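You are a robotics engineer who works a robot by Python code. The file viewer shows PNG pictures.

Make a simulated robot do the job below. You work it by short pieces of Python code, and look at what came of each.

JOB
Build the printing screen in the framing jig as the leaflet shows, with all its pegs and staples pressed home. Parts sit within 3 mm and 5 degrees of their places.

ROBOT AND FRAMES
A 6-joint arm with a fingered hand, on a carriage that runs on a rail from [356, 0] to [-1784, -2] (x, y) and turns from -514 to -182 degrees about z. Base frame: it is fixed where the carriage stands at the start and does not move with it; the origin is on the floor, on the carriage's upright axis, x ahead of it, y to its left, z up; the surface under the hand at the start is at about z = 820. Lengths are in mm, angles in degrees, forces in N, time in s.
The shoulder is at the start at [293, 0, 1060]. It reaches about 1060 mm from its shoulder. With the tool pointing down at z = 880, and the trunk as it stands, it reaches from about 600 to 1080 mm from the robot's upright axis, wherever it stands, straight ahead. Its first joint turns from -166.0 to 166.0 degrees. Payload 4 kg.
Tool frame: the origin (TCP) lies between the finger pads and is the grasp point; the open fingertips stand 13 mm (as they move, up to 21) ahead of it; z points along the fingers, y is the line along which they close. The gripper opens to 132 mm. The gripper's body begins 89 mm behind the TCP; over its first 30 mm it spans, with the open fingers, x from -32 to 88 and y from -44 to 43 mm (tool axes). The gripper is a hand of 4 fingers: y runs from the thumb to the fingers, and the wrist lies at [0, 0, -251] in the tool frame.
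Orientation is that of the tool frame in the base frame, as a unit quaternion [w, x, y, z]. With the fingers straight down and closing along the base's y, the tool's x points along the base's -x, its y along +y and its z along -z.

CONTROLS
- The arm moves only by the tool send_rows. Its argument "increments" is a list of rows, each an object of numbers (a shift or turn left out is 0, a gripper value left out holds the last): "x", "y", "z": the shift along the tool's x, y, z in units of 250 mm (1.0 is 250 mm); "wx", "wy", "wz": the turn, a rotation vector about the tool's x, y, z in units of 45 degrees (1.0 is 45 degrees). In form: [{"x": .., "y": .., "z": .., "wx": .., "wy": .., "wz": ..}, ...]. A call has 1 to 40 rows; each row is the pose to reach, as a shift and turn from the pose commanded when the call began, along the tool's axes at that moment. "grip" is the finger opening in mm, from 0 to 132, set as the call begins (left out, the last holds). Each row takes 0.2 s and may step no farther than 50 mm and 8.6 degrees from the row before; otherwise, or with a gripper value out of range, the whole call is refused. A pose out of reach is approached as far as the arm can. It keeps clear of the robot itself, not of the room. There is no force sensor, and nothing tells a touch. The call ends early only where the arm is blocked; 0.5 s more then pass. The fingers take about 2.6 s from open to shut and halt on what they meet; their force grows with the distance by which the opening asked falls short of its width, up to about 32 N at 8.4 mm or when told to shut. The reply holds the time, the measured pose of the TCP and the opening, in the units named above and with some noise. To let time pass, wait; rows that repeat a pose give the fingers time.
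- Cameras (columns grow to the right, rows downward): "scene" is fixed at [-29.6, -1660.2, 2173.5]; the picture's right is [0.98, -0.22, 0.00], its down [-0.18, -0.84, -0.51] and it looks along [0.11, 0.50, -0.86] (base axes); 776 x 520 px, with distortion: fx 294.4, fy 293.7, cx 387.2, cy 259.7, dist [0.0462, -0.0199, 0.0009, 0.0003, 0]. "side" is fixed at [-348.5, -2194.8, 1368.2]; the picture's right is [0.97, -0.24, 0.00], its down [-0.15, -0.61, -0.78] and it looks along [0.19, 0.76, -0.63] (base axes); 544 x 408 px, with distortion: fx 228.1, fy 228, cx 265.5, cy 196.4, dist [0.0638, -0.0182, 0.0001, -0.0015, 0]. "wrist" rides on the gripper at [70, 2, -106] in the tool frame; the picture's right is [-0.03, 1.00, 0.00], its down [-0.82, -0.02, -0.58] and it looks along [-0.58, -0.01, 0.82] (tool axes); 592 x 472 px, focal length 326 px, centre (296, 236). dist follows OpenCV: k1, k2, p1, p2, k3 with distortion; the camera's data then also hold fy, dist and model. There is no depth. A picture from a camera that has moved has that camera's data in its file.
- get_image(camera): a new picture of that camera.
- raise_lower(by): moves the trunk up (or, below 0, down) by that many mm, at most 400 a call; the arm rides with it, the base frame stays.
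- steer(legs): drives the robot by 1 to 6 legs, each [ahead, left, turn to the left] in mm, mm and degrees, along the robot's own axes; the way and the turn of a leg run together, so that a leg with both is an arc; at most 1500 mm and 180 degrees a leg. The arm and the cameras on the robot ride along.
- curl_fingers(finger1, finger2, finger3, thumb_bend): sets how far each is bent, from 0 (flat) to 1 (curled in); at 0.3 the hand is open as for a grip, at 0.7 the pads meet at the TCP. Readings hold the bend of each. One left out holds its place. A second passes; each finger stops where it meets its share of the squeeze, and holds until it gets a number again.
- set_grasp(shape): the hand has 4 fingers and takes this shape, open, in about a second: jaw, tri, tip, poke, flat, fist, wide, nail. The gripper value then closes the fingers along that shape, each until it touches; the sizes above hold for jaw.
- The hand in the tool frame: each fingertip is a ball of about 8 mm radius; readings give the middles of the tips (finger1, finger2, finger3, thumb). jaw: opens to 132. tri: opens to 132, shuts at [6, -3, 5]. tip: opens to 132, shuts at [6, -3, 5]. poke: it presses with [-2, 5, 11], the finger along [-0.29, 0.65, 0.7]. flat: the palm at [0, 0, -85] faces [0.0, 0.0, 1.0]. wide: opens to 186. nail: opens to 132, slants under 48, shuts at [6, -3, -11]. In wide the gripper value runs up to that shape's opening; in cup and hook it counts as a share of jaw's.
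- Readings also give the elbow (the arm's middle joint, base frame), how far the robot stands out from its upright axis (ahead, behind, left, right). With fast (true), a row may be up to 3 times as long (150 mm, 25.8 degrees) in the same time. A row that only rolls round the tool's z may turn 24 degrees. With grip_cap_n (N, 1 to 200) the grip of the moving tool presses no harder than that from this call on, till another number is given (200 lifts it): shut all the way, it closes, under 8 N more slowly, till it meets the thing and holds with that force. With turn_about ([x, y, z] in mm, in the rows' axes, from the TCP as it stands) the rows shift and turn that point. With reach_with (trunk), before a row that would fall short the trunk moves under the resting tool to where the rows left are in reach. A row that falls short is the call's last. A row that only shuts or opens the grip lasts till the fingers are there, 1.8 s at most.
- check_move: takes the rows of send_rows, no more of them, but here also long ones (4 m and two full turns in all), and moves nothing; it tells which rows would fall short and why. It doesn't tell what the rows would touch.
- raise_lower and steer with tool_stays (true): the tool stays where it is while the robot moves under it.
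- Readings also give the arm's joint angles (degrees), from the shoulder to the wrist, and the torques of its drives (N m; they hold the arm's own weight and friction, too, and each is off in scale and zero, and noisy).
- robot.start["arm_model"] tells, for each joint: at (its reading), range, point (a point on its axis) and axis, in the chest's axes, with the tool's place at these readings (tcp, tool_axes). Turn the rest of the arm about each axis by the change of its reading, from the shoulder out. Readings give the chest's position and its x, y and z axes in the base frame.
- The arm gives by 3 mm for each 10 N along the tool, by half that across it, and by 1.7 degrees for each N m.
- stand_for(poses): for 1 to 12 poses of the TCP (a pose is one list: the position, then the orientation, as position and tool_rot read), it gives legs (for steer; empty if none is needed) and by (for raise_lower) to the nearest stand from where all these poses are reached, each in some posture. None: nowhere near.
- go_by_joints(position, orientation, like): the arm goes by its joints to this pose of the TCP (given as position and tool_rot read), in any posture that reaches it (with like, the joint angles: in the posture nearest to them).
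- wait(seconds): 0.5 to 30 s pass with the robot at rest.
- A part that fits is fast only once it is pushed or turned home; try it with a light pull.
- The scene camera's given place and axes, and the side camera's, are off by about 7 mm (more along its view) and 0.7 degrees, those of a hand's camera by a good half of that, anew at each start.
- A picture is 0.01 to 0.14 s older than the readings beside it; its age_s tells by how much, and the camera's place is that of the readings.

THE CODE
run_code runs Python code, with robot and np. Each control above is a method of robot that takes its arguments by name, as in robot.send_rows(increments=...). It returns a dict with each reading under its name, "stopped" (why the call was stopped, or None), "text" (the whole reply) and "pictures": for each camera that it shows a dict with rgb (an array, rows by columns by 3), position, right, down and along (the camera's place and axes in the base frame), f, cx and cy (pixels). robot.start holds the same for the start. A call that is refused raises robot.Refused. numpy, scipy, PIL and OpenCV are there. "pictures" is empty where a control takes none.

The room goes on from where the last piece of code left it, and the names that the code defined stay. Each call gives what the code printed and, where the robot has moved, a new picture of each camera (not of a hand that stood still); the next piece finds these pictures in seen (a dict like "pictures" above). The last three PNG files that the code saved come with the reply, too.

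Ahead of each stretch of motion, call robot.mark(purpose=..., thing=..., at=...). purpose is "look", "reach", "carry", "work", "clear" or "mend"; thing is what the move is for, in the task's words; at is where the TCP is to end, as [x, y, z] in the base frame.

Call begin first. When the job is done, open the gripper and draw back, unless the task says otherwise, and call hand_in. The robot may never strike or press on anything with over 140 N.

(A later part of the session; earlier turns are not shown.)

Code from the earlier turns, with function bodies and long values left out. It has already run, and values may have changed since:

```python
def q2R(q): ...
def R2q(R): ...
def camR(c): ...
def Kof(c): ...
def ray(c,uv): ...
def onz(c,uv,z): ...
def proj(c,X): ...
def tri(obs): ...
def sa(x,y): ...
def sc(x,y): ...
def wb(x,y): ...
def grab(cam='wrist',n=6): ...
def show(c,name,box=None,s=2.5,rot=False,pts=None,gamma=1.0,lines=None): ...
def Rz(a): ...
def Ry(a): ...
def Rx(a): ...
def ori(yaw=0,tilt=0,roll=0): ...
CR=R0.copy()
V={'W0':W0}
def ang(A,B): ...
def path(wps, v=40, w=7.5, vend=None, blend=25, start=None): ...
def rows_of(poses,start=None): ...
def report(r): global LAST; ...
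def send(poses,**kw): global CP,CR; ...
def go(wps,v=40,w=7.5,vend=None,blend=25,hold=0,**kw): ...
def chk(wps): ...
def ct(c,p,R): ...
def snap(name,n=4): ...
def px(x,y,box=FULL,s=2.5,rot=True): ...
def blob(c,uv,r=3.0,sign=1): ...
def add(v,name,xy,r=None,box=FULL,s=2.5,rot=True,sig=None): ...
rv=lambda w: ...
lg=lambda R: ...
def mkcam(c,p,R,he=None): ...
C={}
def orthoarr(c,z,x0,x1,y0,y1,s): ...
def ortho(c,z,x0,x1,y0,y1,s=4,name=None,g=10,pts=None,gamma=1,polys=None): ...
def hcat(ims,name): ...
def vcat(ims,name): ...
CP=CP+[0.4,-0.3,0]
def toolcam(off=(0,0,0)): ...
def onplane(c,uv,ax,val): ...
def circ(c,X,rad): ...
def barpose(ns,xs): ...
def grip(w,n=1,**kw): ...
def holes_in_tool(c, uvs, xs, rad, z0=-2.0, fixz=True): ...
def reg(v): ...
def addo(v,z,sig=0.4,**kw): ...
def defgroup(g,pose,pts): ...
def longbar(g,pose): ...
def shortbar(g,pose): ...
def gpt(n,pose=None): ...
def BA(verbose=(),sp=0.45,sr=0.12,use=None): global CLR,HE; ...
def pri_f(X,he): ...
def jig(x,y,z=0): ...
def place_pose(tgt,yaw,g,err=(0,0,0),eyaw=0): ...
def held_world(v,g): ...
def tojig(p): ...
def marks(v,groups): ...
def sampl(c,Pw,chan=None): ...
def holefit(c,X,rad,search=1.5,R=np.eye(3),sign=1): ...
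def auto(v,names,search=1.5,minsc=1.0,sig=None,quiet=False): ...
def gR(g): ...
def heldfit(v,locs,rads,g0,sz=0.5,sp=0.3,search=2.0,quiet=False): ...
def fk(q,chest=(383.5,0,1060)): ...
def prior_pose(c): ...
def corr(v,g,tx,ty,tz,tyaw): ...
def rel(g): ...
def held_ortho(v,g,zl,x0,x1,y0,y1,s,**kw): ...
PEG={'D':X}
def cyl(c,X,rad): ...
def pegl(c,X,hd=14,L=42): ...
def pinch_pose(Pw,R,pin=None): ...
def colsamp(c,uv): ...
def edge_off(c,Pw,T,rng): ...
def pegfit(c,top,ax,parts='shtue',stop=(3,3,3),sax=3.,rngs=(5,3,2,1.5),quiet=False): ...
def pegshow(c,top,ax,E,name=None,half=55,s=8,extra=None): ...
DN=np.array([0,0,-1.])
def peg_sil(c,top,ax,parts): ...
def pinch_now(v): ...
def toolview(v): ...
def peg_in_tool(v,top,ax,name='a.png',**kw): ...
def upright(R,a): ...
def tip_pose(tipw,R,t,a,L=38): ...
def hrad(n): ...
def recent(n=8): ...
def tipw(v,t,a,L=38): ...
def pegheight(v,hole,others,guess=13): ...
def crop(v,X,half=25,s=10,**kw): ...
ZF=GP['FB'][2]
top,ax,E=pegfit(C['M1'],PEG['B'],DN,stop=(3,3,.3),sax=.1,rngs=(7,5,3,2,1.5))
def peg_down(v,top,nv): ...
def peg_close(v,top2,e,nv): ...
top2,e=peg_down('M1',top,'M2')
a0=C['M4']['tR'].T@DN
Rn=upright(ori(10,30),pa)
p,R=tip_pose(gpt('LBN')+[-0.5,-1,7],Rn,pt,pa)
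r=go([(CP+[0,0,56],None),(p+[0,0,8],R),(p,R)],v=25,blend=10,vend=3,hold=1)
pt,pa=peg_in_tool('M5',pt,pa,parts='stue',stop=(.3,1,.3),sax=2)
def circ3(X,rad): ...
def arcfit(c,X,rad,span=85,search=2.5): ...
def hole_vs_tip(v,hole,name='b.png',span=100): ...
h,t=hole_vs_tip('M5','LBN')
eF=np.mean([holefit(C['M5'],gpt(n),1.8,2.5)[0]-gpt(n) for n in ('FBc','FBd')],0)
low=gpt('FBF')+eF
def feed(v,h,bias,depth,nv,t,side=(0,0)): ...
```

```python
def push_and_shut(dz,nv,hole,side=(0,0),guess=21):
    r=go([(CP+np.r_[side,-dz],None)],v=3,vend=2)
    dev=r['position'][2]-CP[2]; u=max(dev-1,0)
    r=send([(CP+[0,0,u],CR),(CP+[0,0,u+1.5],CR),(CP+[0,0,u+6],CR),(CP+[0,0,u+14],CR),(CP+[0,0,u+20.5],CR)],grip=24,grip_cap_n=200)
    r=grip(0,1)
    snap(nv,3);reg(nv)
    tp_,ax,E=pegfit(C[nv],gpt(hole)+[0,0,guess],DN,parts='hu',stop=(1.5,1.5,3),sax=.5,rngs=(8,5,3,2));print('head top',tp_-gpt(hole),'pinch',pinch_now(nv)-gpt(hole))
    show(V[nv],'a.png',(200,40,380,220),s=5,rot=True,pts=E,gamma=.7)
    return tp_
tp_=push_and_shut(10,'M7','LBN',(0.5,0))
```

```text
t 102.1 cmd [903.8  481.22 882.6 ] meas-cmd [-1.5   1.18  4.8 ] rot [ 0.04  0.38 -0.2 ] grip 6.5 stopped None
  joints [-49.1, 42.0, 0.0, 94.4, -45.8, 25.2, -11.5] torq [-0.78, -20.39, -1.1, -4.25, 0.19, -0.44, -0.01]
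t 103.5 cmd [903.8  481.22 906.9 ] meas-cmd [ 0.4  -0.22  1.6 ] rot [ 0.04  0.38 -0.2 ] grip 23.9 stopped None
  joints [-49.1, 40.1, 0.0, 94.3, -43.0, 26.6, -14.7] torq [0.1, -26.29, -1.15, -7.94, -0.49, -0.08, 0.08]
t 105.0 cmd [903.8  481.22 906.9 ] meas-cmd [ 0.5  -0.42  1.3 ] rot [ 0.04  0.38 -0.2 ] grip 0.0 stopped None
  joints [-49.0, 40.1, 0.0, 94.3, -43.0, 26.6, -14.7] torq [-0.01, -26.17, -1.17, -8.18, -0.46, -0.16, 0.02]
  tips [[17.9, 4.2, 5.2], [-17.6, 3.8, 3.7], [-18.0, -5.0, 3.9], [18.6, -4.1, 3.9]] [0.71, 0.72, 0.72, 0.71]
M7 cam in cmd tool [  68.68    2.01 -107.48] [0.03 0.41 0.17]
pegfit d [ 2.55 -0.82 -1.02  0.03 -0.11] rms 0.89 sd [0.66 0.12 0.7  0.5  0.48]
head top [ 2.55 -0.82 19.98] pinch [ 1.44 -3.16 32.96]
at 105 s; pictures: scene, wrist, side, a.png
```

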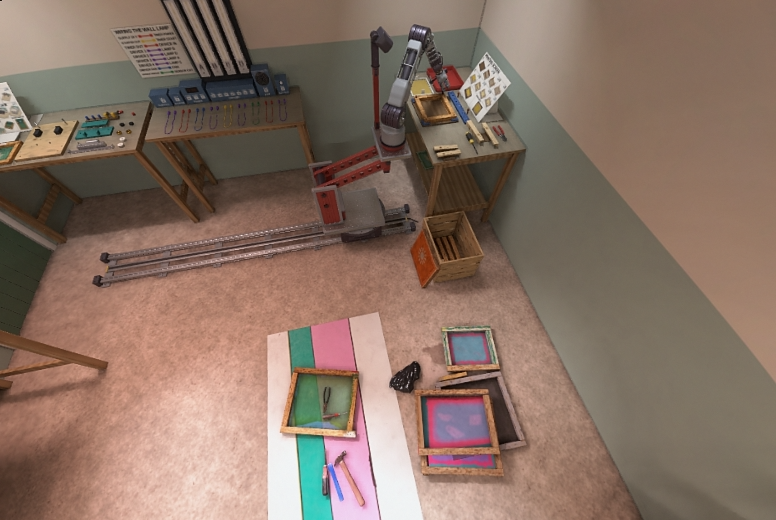

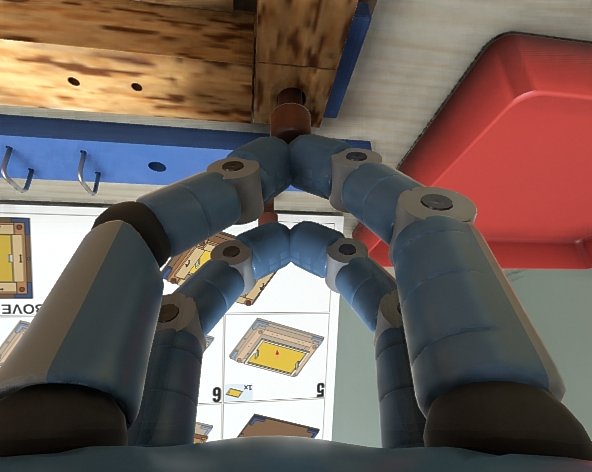

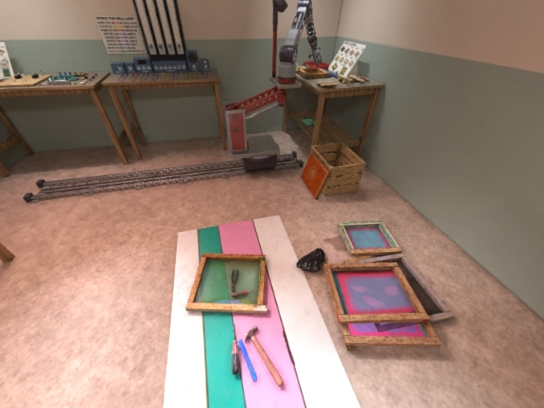

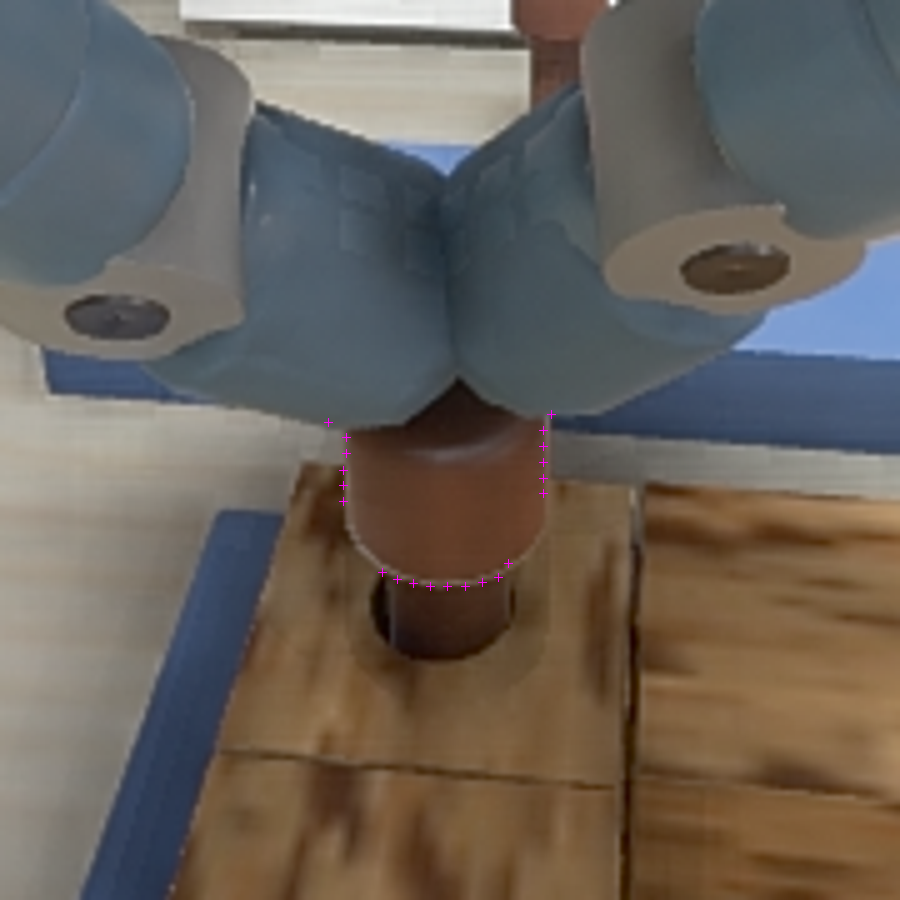

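```python
def press(v,xy,zc,nv):
    pc=CP+CR@np.array([18,0,4.7]); pn=pinch_now(v)
    d=np.r_[np.array(xy)-pn[:2],zc-pc[2]];print('press d',d)
    r=go([(CP+[d[0],d[1],-2.5],None),(CP+d,None)],v=4,vend=2,blend=1,hold=1);print(r['fingertips'])
    snap(nv,3);V[nv]['load']=1;reg(nv);print('pinch over wood',pinch_now(nv)[2]-ZF)
press('M7',gpt('LBN')[:2]+[0.5,-1.2],ZF+7,'M8')
E=pegheight('M8','FBF',['FBc','FBd'],27)
show(V['M8'],'a.png',(200,40,380,220),s=5,rot=True,pts=E,gamma=.7)
```

```text
press d [ -0.94   1.96 -24.73]
t 106.7 cmd [902.86 483.18 882.17] meas-cmd [-0.56  1.02 14.73] rot [ 0.26  0.4  -0.14] grip 0.0 stopped None
  joints [-49.2, 41.4, 0.0, 94.0, -44.3, 25.7, -12.9] torq [-2.82, -5.61, -1.34, 4.16, 1.46, -0.03, 0.06]
[[18.5, 5.2, 3.9], [-17.6, 3.8, 3.7], [-18.0, -5.0, 3.9], [18.1, -4.1, 2.4]]
M8 cam in cmd tool [  61.44    3.4  -117.71] [-0.35  0.33  0.24]
pinch over wood 21.153381686340254
M8 shift [-0.97  1.17  0.  ] head top over wood [ 0.02  0.32 25.28]
at 107 s; pictures: scene, wrist, side, a.png
```

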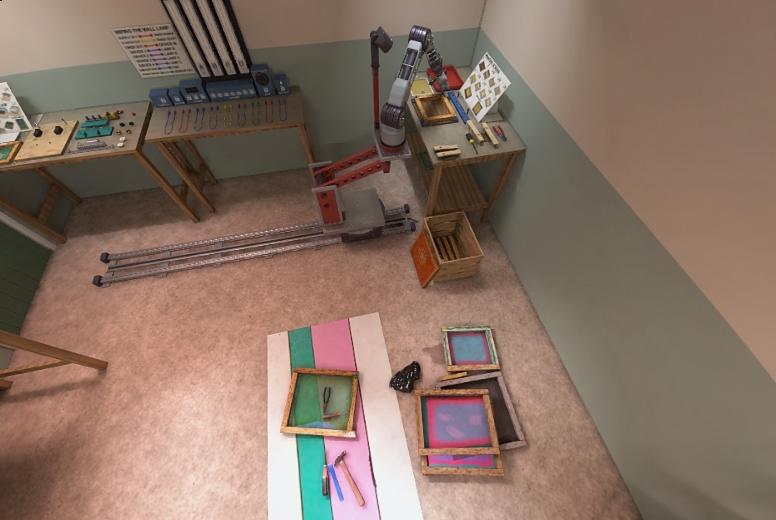

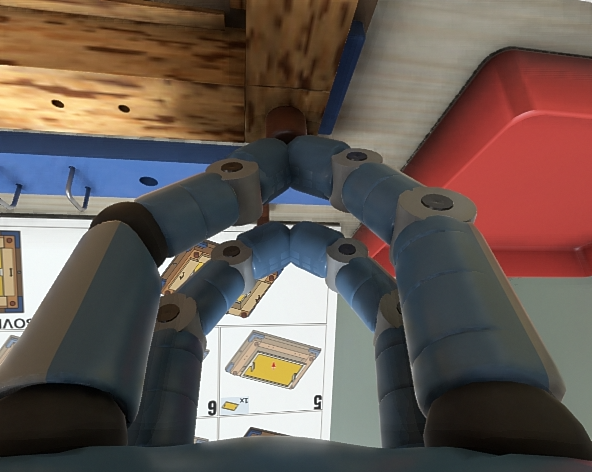

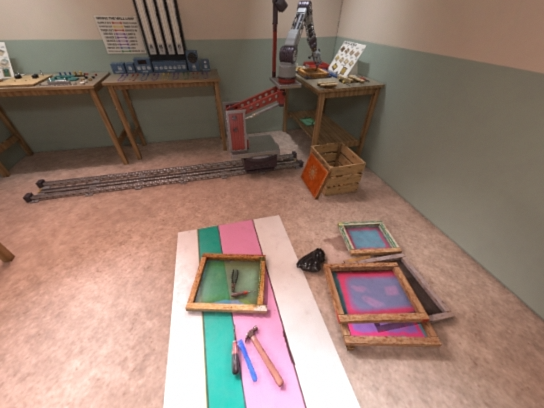

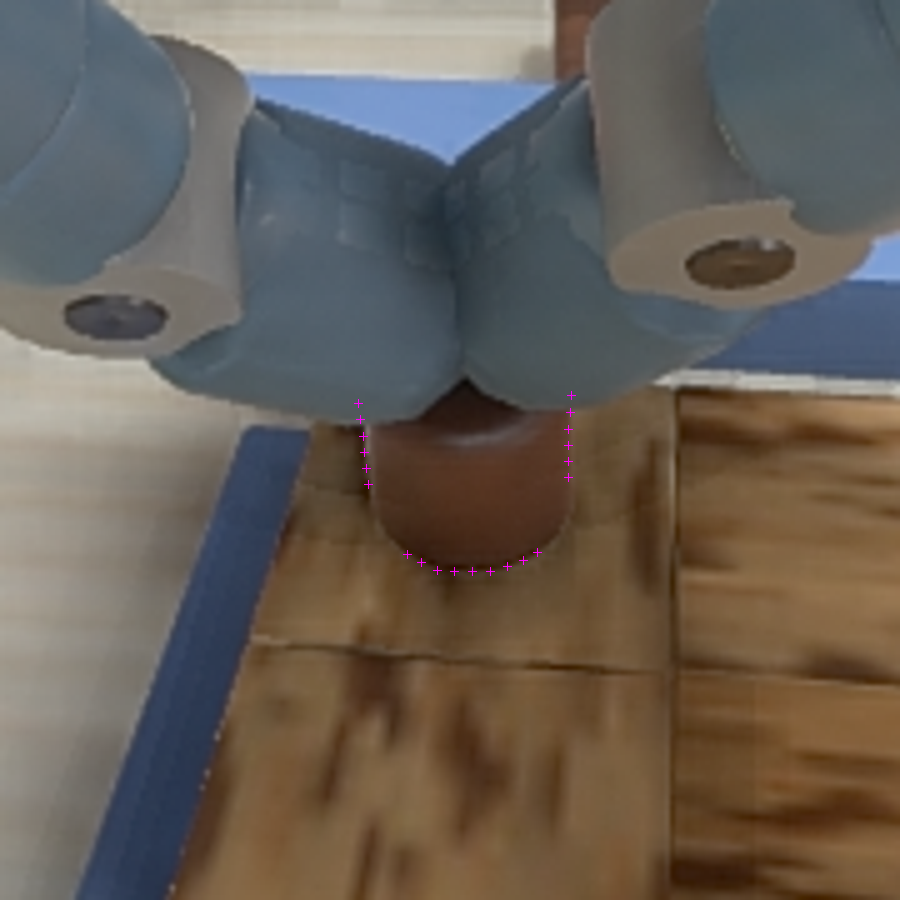

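```python
X,_=tri([(C['M5'],px(468,60,(234,72,346,212),6)),(C['M1'],px(1106,750))]) if False else (None,None)
# bearing of peg C's shaft from two views
def bearing(v,uv): d=ray(C[v],uv)[0]; return C[v]['position'][:2],d[:2]/np.linalg.norm(d[:2])
(p1,d1),(p2,d2)=bearing('M5',(267,200)),bearing('M1',px(1106,750))
k=np.linalg.solve(np.c_[d1,-d2],p2-p1);print(p1+d1*k[0])
PEG['C'][:2]=p1+d1*k[0]
assert np.linalg.norm(PEG['C'][:2]-[1022,479])<12
robot.mark(purpose='reach',thing='third peg',at=pinch_pose(PEG['C']-[0,0,5.5],ori(0,30))[0].tolist())
p,R=pinch_pose(PEG['C']+[-0.5,-0.5,15],ori(0,30))
r=go([(CP+[0,0,35],None),(p+[-25,0,18],R),(p,R)],v=25,w=8,blend=12,vend=4,grip=28,hold=1);print(r['fingertips'])
snap('N1');reg('N1')
top,ax,E=pegfit(C['N1'],PEG['C'],DN,parts='Shtu',stop=(4,3,.3),sax=.1,rngs=(9,6,3,2,1.5));print(top)
show(V['N1'],'a.png',rot=True,pts=np.vstack([E,marks('N1',['rack'])]))
```

```text
[1024.15  480.27]
t 109.1 cmd [1036.99  479.77  887.77] meas-cmd [-1.29 -0.67  1.13] rot [ 0.2   0.34 -0.3 ] grip 28.4 stopped None
  joints [-42.3, 55.1, 0.0, 66.3, -31.2, 40.0, -26.5] torq [-0.1, -31.96, -1.34, -8.59, -0.58, -0.32, 0.08]
[[17.9, 22.0, 5.6], [-18.2, 20.9, 5.8], [-18.5, -21.6, 4.9], [17.5, -21.6, 5.2]]
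N1 cam in cmd tool [  70.88    1.73 -107.82] [-0.01  0.37  0.2 ]
pegfit d [-3.4   0.98 -0.6   0.01  0.02] rms 1.04 sd [0.24 0.05 0.23 0.1  0.09]
[1020.75  481.25  859.27]
at 109 s; pictures: scene, wrist, side, a.png
```

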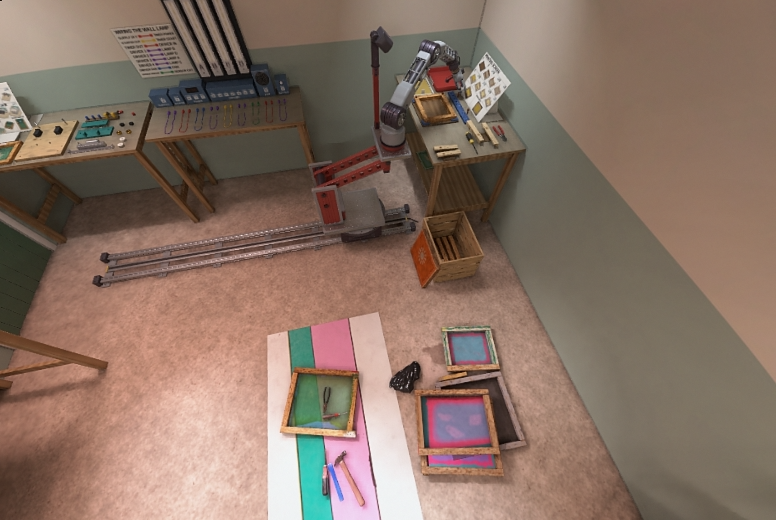

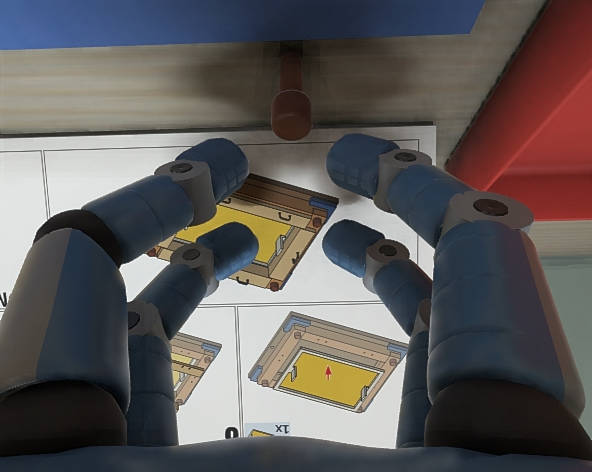

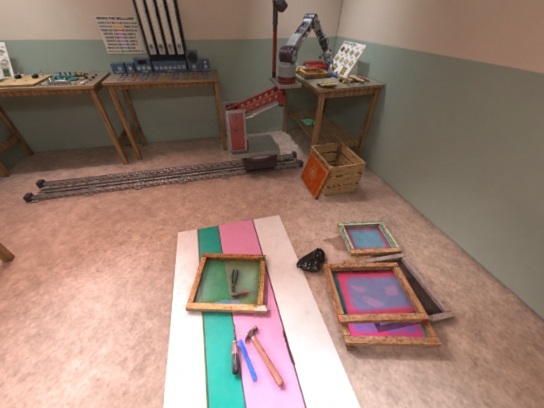

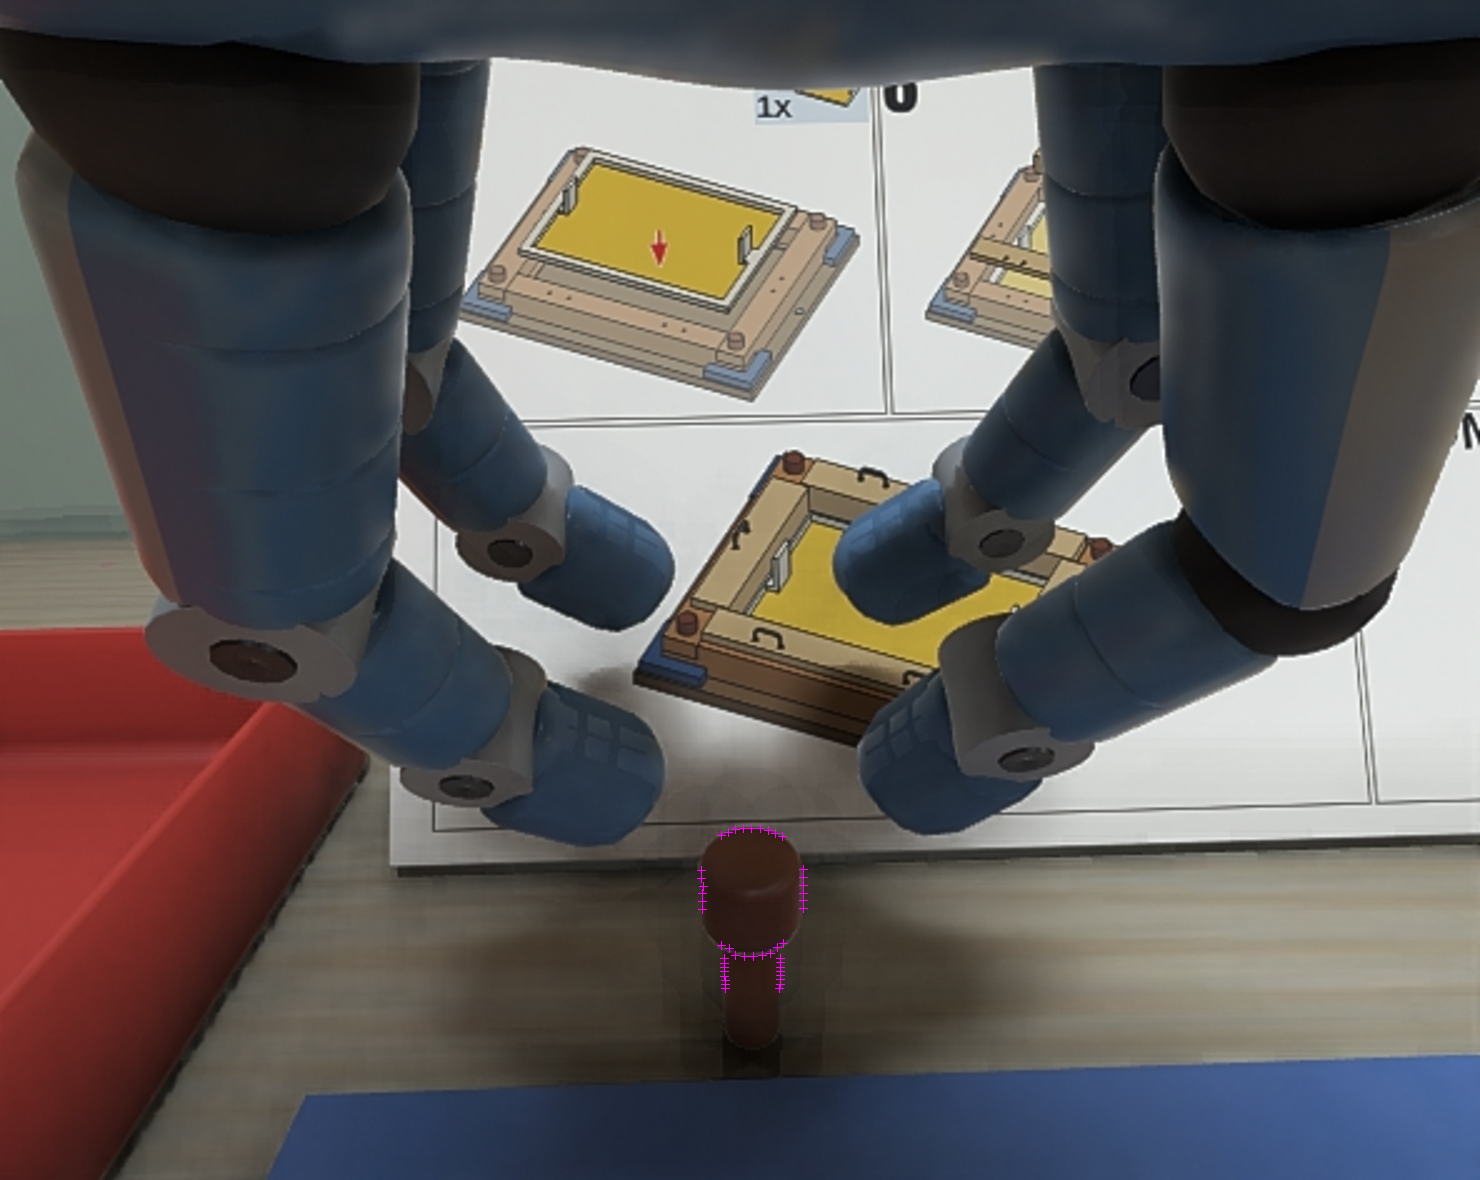

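```python
def peg_pick(v,top,tag):
    global pt,pa
    top,ax,E=pegfit(C[v],top,DN,stop=(3,3,.3),sax=.1);print(top)
    top2,e=peg_down(v,top,tag+'2')
    assert np.abs(e-[0,0,5.5]).max()<2
    d=(e-[0,0,5.5])*.6
    r=send([(CP+d,CR)]*3,grip=0,grip_cap_n=7)
    r=grip(0,2,grip_cap_n=24)
    nv=tag+'3';snap(nv,3);reg(nv)
    pt,pa=peg_in_tool(nv,C[nv]['tR'].T@(top2-C[nv]['tp']),C[nv]['tR'].T@DN,parts='stue',stop=(.4,1.5,.4),sax=2,name='/tmp/x.jpg')
    assert abs(pt[1])<3 and abs(pt[0]-14.7)<2
def peg_carry(hole,yaw,tag,via=()):
    global pt,pa
    Rn=upright(ori(yaw,30),pa)
    p,R=tip_pose(gpt(hole)+[-0.3,-0.5,7],Rn,pt,pa)
    r=go([(CP+[-6,0,64],None),*via,(p+[0,0,15],R),(p,R)],v=30,w=8,blend=12,vend=3,hold=1);print(r['fingertips'])
    nv=tag+'5';snap(nv);reg(nv)
    pt,pa=peg_in_tool(nv,pt,pa,parts='stue',stop=(.3,1,.3),sax=2)
    return hole_vs_tip(nv,hole)
peg_pick('N1',top,'N')
robot.mark(purpose='carry',thing='third peg',at=(gpt('RBF')+[13,0,25]).tolist())
h,t=peg_carry('RBF',0,'N')
```

```text
pegfit d [ 0.29  0.01 -0.34 -0.02 -0.01] rms 0.98 sd [0.19 0.05 0.2  0.09 0.09]
[1021.04  481.26  858.94]
d [ -1.4    1.58 -22.4 ]
t 110.2 cmd [1035.59  481.35  865.37] meas-cmd [-0.49  0.45  0.03] rot [ 0.2   0.34 -0.3 ] grip 28.4 stopped None
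  joints [-42.5, 57.0, 0.0, 66.3, -32.5, 38.5, -24.8] torq [0.08, -32.51, -1.09, -8.98, -0.52, -0.33, 0.02]
N2 cam in cmd tool [  68.26    3.45 -108.15] [-0.04  0.25  0.13]
pegfit d [ 1.79  0.63 -0.16 -0.07 -0.02] rms 1.04 sd [0.22 0.05 0.17 0.1  0.09]
peg - pinch [ 0.61 -0.64  5.58]
t 111.9 cmd [1035.96  480.97  865.42] meas-cmd [-0.96  0.93  0.28] rot [ 0.2   0.34 -0.3 ] grip 8.3 stopped None
  joints [-42.5, 57.0, 0.0, 66.3, -32.5, 38.5, -24.8] torq [0.24, -32.03, -1.13, -8.98, -0.51, -0.21, -0.01]
t 112.6 cmd [1035.96  480.97  865.42] meas-cmd [-0.96  0.93  0.28] rot [ 0.2   0.34 -0.3 ] grip 6.8 stopped None
  joints [-42.5, 57.0, 0.0, 66.3, -32.5, 38.5, -24.8] torq [-0.1, -31.87, -1.49, -8.94, -0.51, -0.25, 0.04]
  tips [[18.3, 13.3, 4.5], [-17.5, 3.5, 3.7], [-17.6, -5.2, 4.8], [18.5, -11.7, 4.5]] [0.67, 0.72, 0.71, 0.67]
N3 cam in cmd tool [  68.5     3.93 -108.47] [-0.07  0.25  0.13]
pegfit d [-0.19  1.38 -0.48 -1.88  0.61] rms 0.81 sd [0.12 0.15 0.26 0.23 0.3 ]
  peg top in tool [14.56  0.78 -0.16] axis world [-1.89 -0.56] tip world [1021.51  482.89  821.31]
t 116.1 cmd [903.38 209.65 914.31] meas-cmd [ 0.52  0.55 -0.81] rot [ 0.02  0.37 -0.04] grip 6.8 stopped None
  joints [-28.1, 24.4, 0.0, 124.2, -77.9, 14.0, 12.5] torq [0.26, -19.27, -1.05, -6.3, -0.33, 0.11, 0.01]
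[[18.3, 13.3, 4.5], [-17.5, 3.5, 3.7], [-17.6, -5.2, 4.8], [18.5, -11.7, 4.5]]
N5 cam in cmd tool [  67.93    2.75 -106.16] [0.1  0.35 0.02]
pegfit d [-0.12 -0.04 -0.14 -0.11 -0.27] rms 0.60 sd [0.11 0.15 0.22 0.22 0.3 ]
  peg top in tool [14.45  0.73 -0.3 ] axis world [-0.46  0.23] tip world [891.83 211.37 869.01]
hole shift [-0.15  0.2   0.  ] score 2.8 tip - hole [0.8  0.16 7.18]
at 116 s; pictures: scene, wrist, side, a.png, b.png
```

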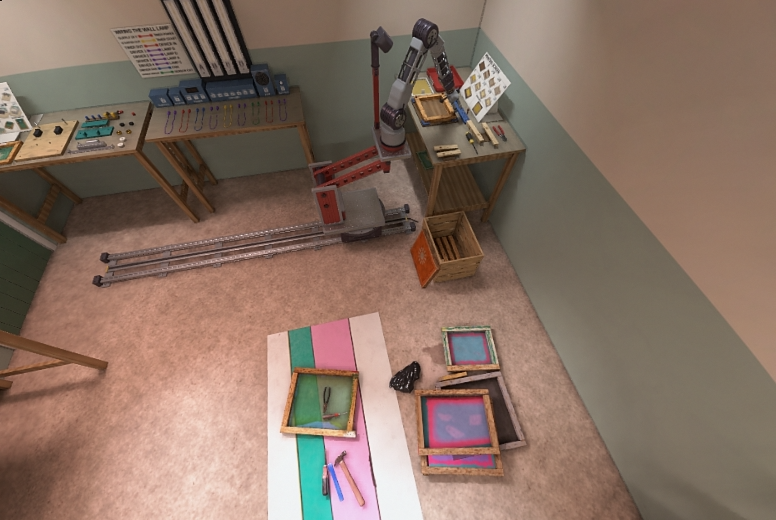

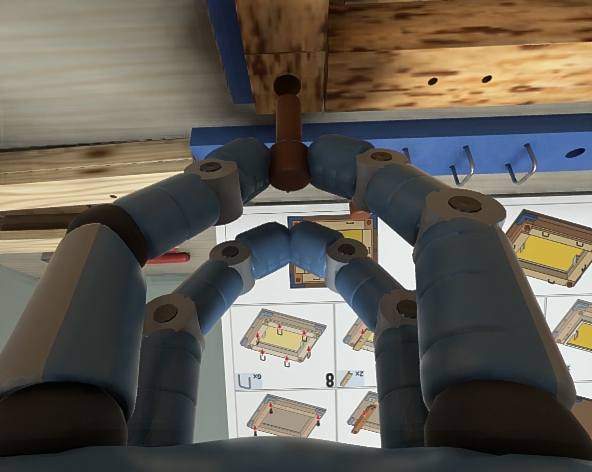

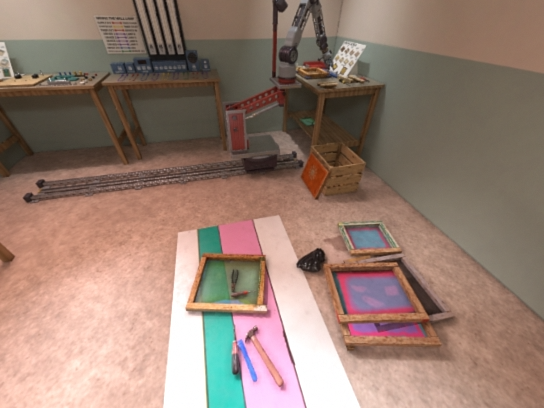

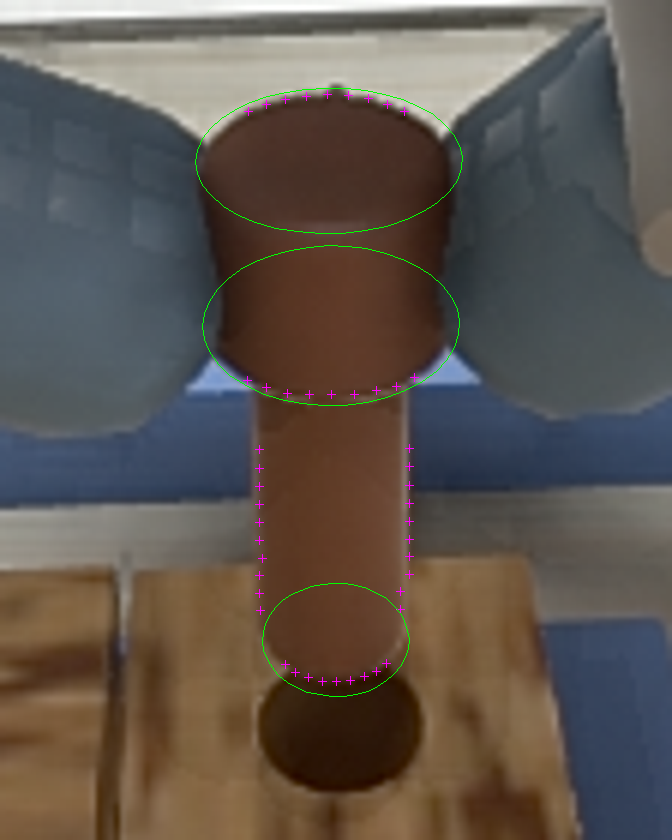

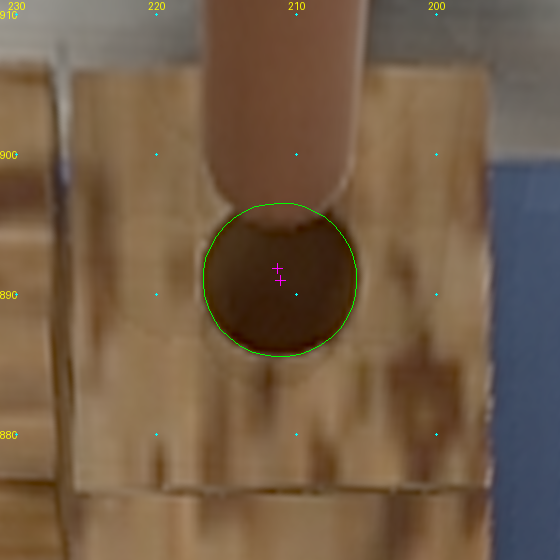

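```python
eF=np.mean([holefit(C['N5'],gpt(n),1.8,2.5)[0]-gpt(n) for n in ('FBa','FBb')],0);low=gpt('FBN')+eF;print(eF,'lower - upper',low-h)
robot.mark(purpose='work',thing='third peg',at=(CP+[0,0,-28]).tolist())
t8,a8=feed('N5',h,0.2*(low-h)[:2],12,'N6',t,0.5*(low-h)[:2])
if tipw('N6',t8,a8)[2]-h[2]<-7 and abs(t8[2]-pt[2])<1.5:
    tp_=push_and_shut(10,'N7','RBF')
```

```text
[-0.02  0.95  0.  ] lower - upper [  0.44   0.8  -13.95]
t 117.4 cmd [902.52 210.23 895.24] meas-cmd [-0.32 -0.33  0.66] rot [ 0.17  0.24 -0.19] grip 6.9 stopped None
  joints [-28.4, 26.4, 0.0, 125.1, -91.3, 14.0, 26.4] torq [0.05, -18.17, -1.37, -4.34, -0.15, -0.03, -0.03]
N6 cam in cmd tool [  68.55    3.25 -107.47] [-0.06  0.38  0.16]
pegfit d [ 0.02  0.13 -0.57  1.21 -0.11] rms 0.44 sd [0.14 0.16 0.37 0.83 0.91]
  peg top in tool [14.47  0.86 -0.87] axis world [1.25 0.28] tip world [890.9  212.14 851.57]
tip - hole [ -0.14   0.93 -10.26]
t 118.6 cmd [902.52 210.23 885.24] meas-cmd [1.48 0.67 2.36] rot [ 0.17  0.24 -0.19] grip 6.7 stopped None
  joints [-28.4, 27.4, 0.0, 125.3, -96.1, 14.1, 31.4] torq [-0.04, -13.93, -1.17, -1.27, 0.12, -0.62, -0.08]
t 120.1 cmd [902.52 210.23 907.1 ] meas-cmd [-0.02  1.07  0.1 ] rot [ 0.17  0.35 -0.19] grip 23.7 stopped None
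  joints [-28.5, 25.1, 0.0, 124.9, -85.1, 14.1, 20.1] torq [-0.16, -19.09, -1.06, -6.08, -0.33, 0.27, 0.03]
t 121.6 cmd [902.52 210.23 907.1 ] meas-cmd [-0.12  1.37 -0.1 ] rot [ 0.25  0.35 -0.04] grip 0.0 stopped None
  joints [-28.5, 25.1, 0.0, 124.9, -85.2, 14.1, 20.2] torq [0.81, -19.52, -1.24, -6.25, -0.4, 0.31, 0.02]
  tips [[17.8, 7.5, 5.9], [-17.7, 4.5, 3.5], [-17.3, -5.1, 4.2], [18.4, -5.7, 4.6]] [0.69, 0.72, 0.72, 0.7]
N7 cam in cmd tool [  69.33    3.64 -106.59] [-0.05  0.48  0.14]
pegfit d [ 2.64  0.92 -2.84  0.03 -0.06] rms 0.79 sd [0.75 0.08 0.74 0.5  0.48]
head top [ 2.64  0.92 18.16] pinch [-1.38  1.52 31.9 ]
at 122 s; pictures: scene, wrist, side, a.png
```

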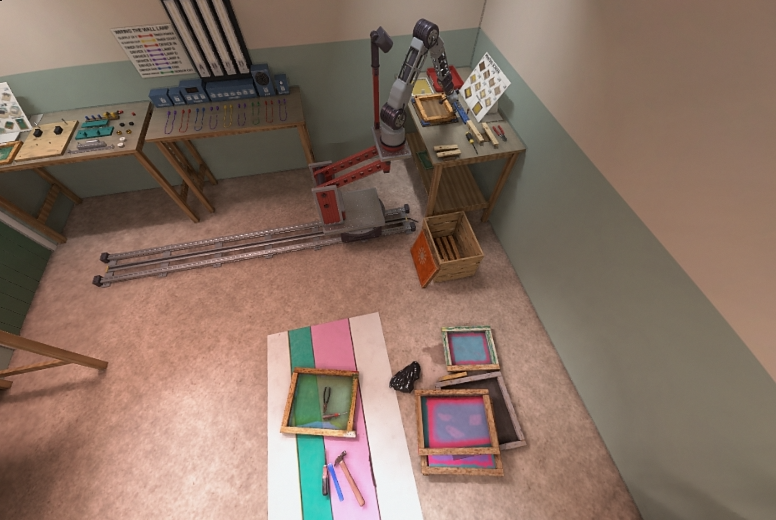

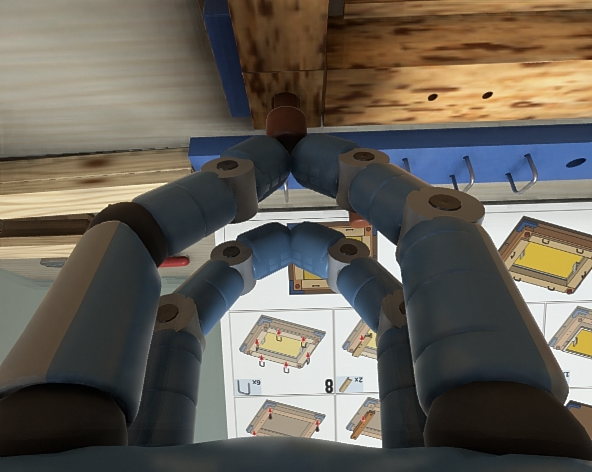

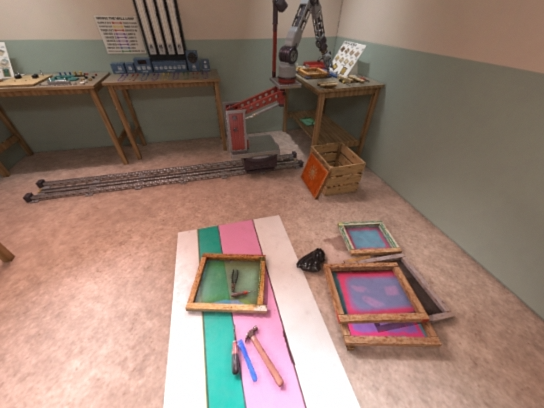

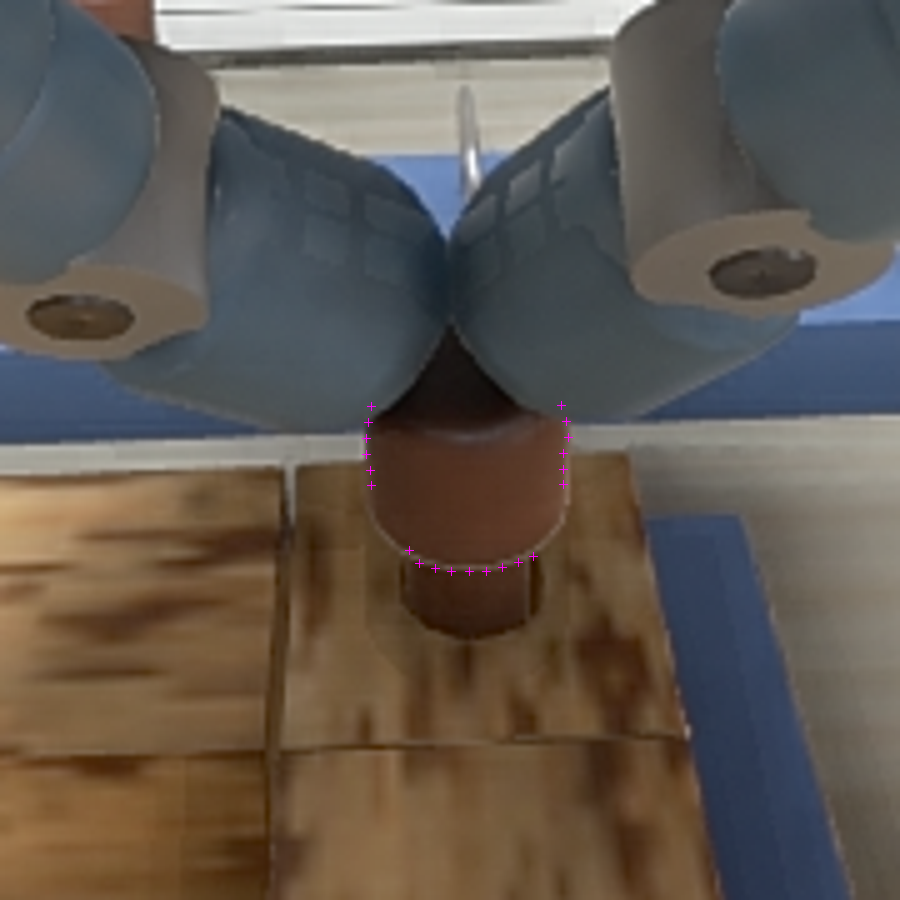

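```python
press('N7',gpt('RBF')[:2]+[0.2,0.3],ZF+7,'N8')
E=pegheight('N8','FBN',['FBa','FBb'],27)
show(V['N8'],'b.png',(200,40,380,220),s=5,rot=True,pts=E,gamma=.7)
assert pinch_now('N8')[2]-ZF<22.3
robot.mark(purpose='reach',thing='fourth peg',at=pinch_pose(PEG['D']-[0,0,5.5],ori(0,30))[0].tolist())
p,R=pinch_pose(PEG['D']+[0,-0.5,15],ori(-10,30))
r=go([(CP+[0,0,35],None),(p+[-25,0,18],R),(p,R)],v=25,w=8,blend=12,vend=4,grip=28,hold=1);print(r['fingertips'])
snap('O1');reg('O1')
top,ax,E=pegfit(C['O1'],PEG['D'],DN,parts='Shtu',stop=(4,3,.3),sax=.1,rngs=(9,6,3,2,1.5));print(top)
show(V['O1'],'a.png',rot=True,pts=np.vstack([E,marks('O1',['rack'])]))
```

```text
press d [  1.58  -1.22 -24.69]
t 123.4 cmd [904.1  209.02 882.41] meas-cmd [-1.    1.68 11.59] rot [ 0.61  0.1  -0.06] grip 0.6 stopped None
  joints [-28.1, 26.8, 0.0, 125.3, -94.9, 13.6, 30.0] torq [-0.55, -0.68, -1.29, 6.92, 0.54, -1.71, -0.12]
[[18.4, 10.1, 5.8], [-17.7, 4.5, 3.5], [-17.2, -4.3, 3.8], [17.9, -4.8, 3.9]]
N8 cam in cmd tool [  64.44    3.25 -116.26] [-0.43  0.19  0.32]
pinch over wood 18.43212436371857
N8 shift [-1.65  0.9   0.  ] head top over wood [ 0.05 -0.04 25.93]
t 125.5 cmd [1030.94  258.48  887.77] meas-cmd [ 1.96  1.02 -0.37] rot [0.07 0.11 0.04] grip 27.8 stopped None
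  joints [-28.1, 40.9, 0.0, 96.0, -45.0, 25.5, -13.8] torq [0.36, -26.95, -1.3, -7.27, -0.5, -0.23, 0.03]
[[17.9, 21.8, 6.1], [-18.7, 22.0, 5.1], [-17.6, -21.6, 4.8], [18.1, -22.7, 5.6]]
O1 cam in cmd tool [  69.8     2.75 -107.19] [-0.15  0.3  -0.05]
pegfit d [ 0.67  1.38 -0.77  0.01 -0.01] rms 0.91 sd [0.24 0.07 0.23 0.1  0.09]
[1018.47  262.68  859.1 ]
at 126 s; pictures: scene, wrist, side, b.png, a.png
```

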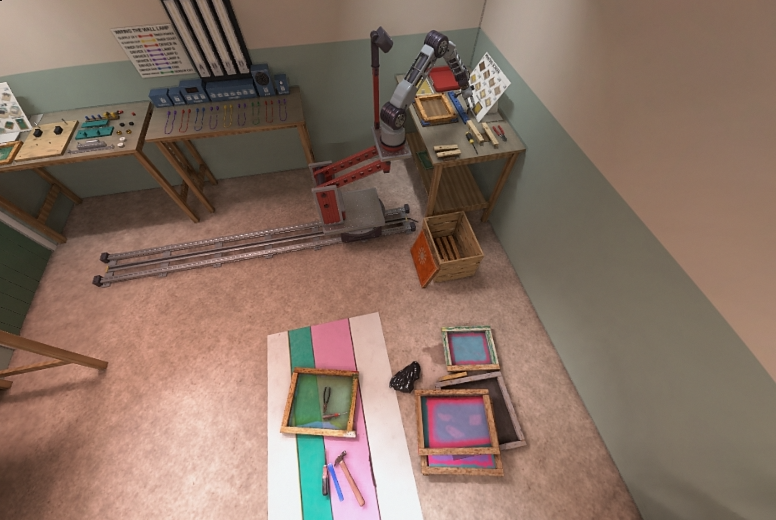

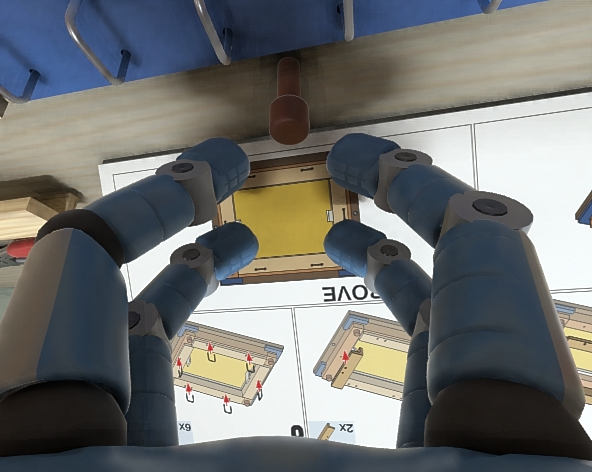

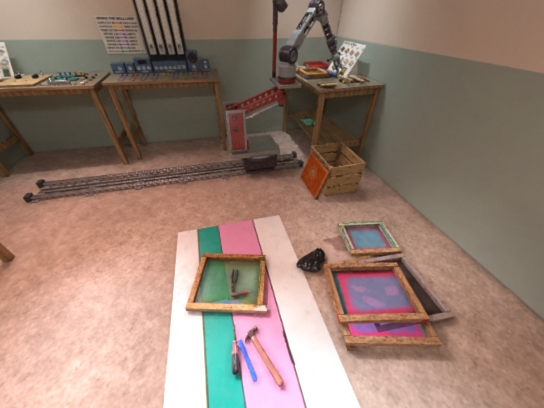

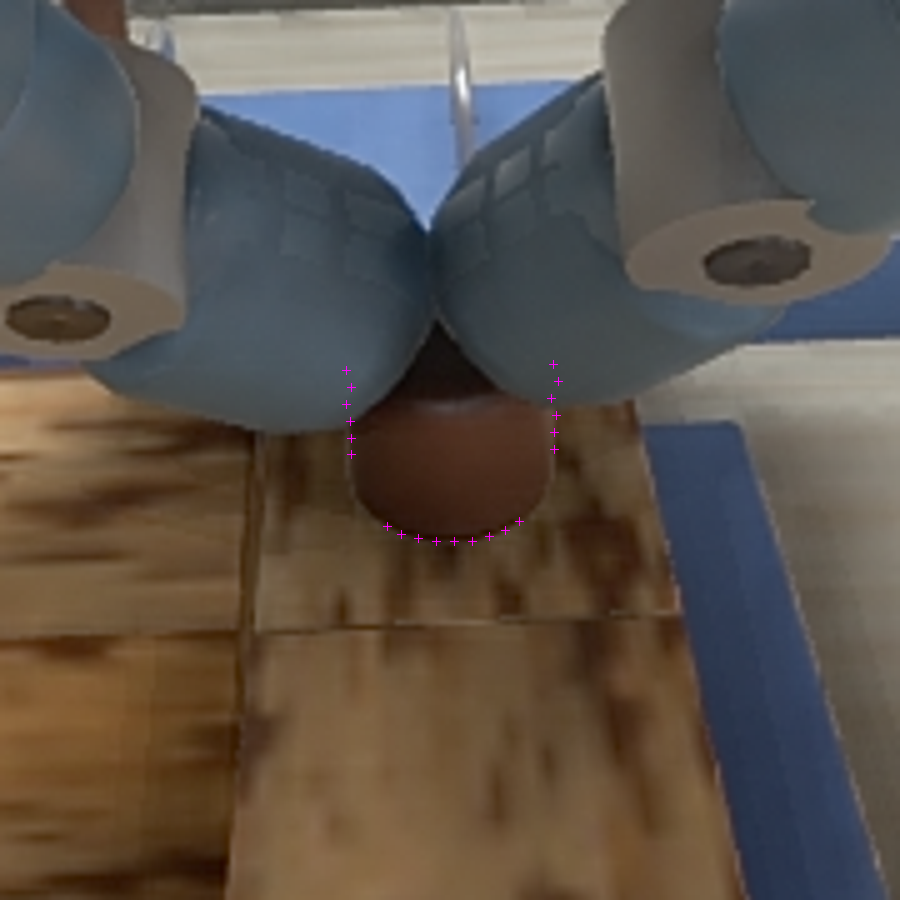

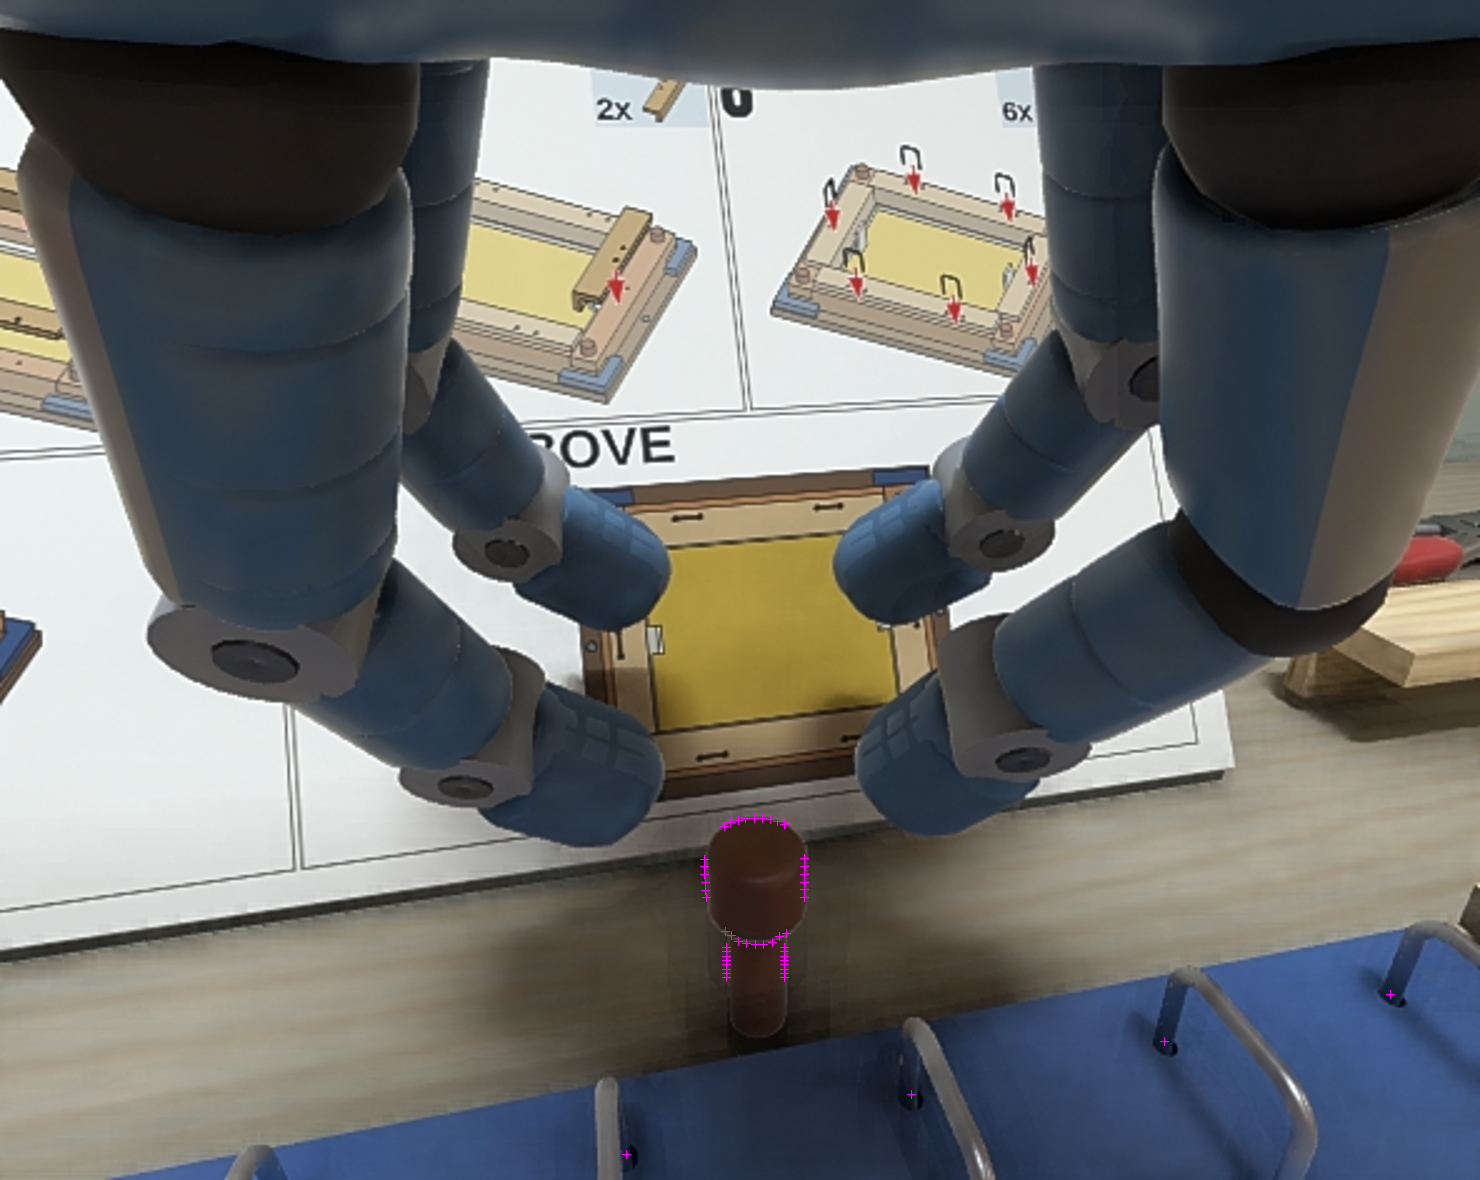

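```python
peg_pick('O1',top,'O')
robot.mark(purpose='carry',thing='fourth peg',at=(gpt('RBN')+[3,-13,25]).tolist())
chk([tip_pose(gpt('RBN')+[0,0,20],ori(-80,30),pt,pa),tip_pose(gpt('RBN')+[0,0,-26],ori(-80,30),pt,pa)])
h,t=peg_carry('RBN',-80,'O')
```

```text
pegfit d [ 0.22 -0.53 -0.33  0.    0.12] rms 0.93 sd [0.19 0.07 0.2  0.09 0.09]
[1018.68  262.15  858.77]
d [  0.33   0.92 -21.57]
t 126.5 cmd [1031.27  259.4   866.19] meas-cmd [-1.17  1.2  -0.79] rot [ 0.02 -0.03  0.15] grip 27.8 stopped None
  joints [-28.3, 42.9, 0.0, 96.4, -48.8, 24.0, -9.6] torq [0.06, -27.39, -1.32, -7.56, -0.51, -0.15, 0.07]
O2 cam in cmd tool [  70.09    2.68 -107.33] [-0.29  0.17 -0.2 ]
pegfit d [-0.3   0.1  -0.33 -0.02  0.04] rms 0.99 sd [0.2  0.06 0.16 0.09 0.09]
peg - pinch [ 1.44 -0.16  5.71]
t 128.2 cmd [1032.13  259.31  866.32] meas-cmd [-1.23  1.69 -0.62] rot [ 0.13 -0.04  0.17] grip 10.4 stopped None
  joints [-28.2, 43.0, 0.0, 96.2, -48.7, 24.0, -9.7] torq [0.12, -26.89, -1.22, -7.76, -0.43, -0.12, 0.04]
t 129.0 cmd [1032.13  259.31  866.32] meas-cmd [-1.23  1.69 -0.62] rot [ 0.13 -0.04  0.17] grip 9.8 stopped None
  joints [-28.2, 43.0, 0.0, 96.2, -48.7, 24.0, -9.8] torq [0.06, -26.75, -1.29, -7.11, -0.42, -0.15, 0.0]
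  tips [[18.8, 11.3, 4.0], [-18.1, 5.2, 3.2], [-18.1, -4.6, 2.9], [18.0, -12.6, 3.7]] [0.68, 0.72, 0.72, 0.66]
O3 cam in cmd tool [  70.52    2.61 -107.31] [-0.16  0.21 -0.06]
pegfit d [-0.84 -0.3  -0.45 -2.66 -0.23] rms 1.01 sd [0.13 0.15 0.29 0.26 0.3 ]
  peg top in tool [13.89 -0.53 -0.38] axis world [-2.56  0.73] tip world [1017.13  262.36  821.28]
every row is in reach
fingertips at the last pose, as now bent (base frame): [[693.0, 214.0, 868.0], [692.0, 182.0, 887.0], [682.0, 181.0, 887.0], [669.0, 210.0, 868.0]]
t 132.6 cmd [683.5  198.77 913.98] meas-cmd [-1.2   1.83 -1.08] rot [ 0.15  0.07 -0.18] grip 9.9 stopped None
  joints [-50.3, 24.0, 0.0, 125.7, -29.0, 56.6, 62.3] torq [0.51, -18.05, -1.33, -5.53, -0.35, 0.47, 0.02]
[[18.8, 11.3, 4.0], [-18.1, 5.2, 3.2], [-18.1, -4.6, 2.9], [18.0, -12.6, 3.7]]
O5 cam in cmd tool [  71.02    3.22 -106.43] [0.21 0.22 0.16]
pegfit d [ 0.09 -0.03  0.1   0.79 -0.44] rms 0.65 sd [0.11 0.15 0.22 0.22 0.3 ]
  peg top in tool [13.98 -0.56 -0.28] axis world [ 0.43 -0.57] tip world [680.32 211.41 867.88]
hole shift [ 0.35 -0.4   0.  ] score 2.5 tip - hole [-1.22  0.9   6.05]
at 133 s; pictures: scene, wrist, side, a.png, b.png
```

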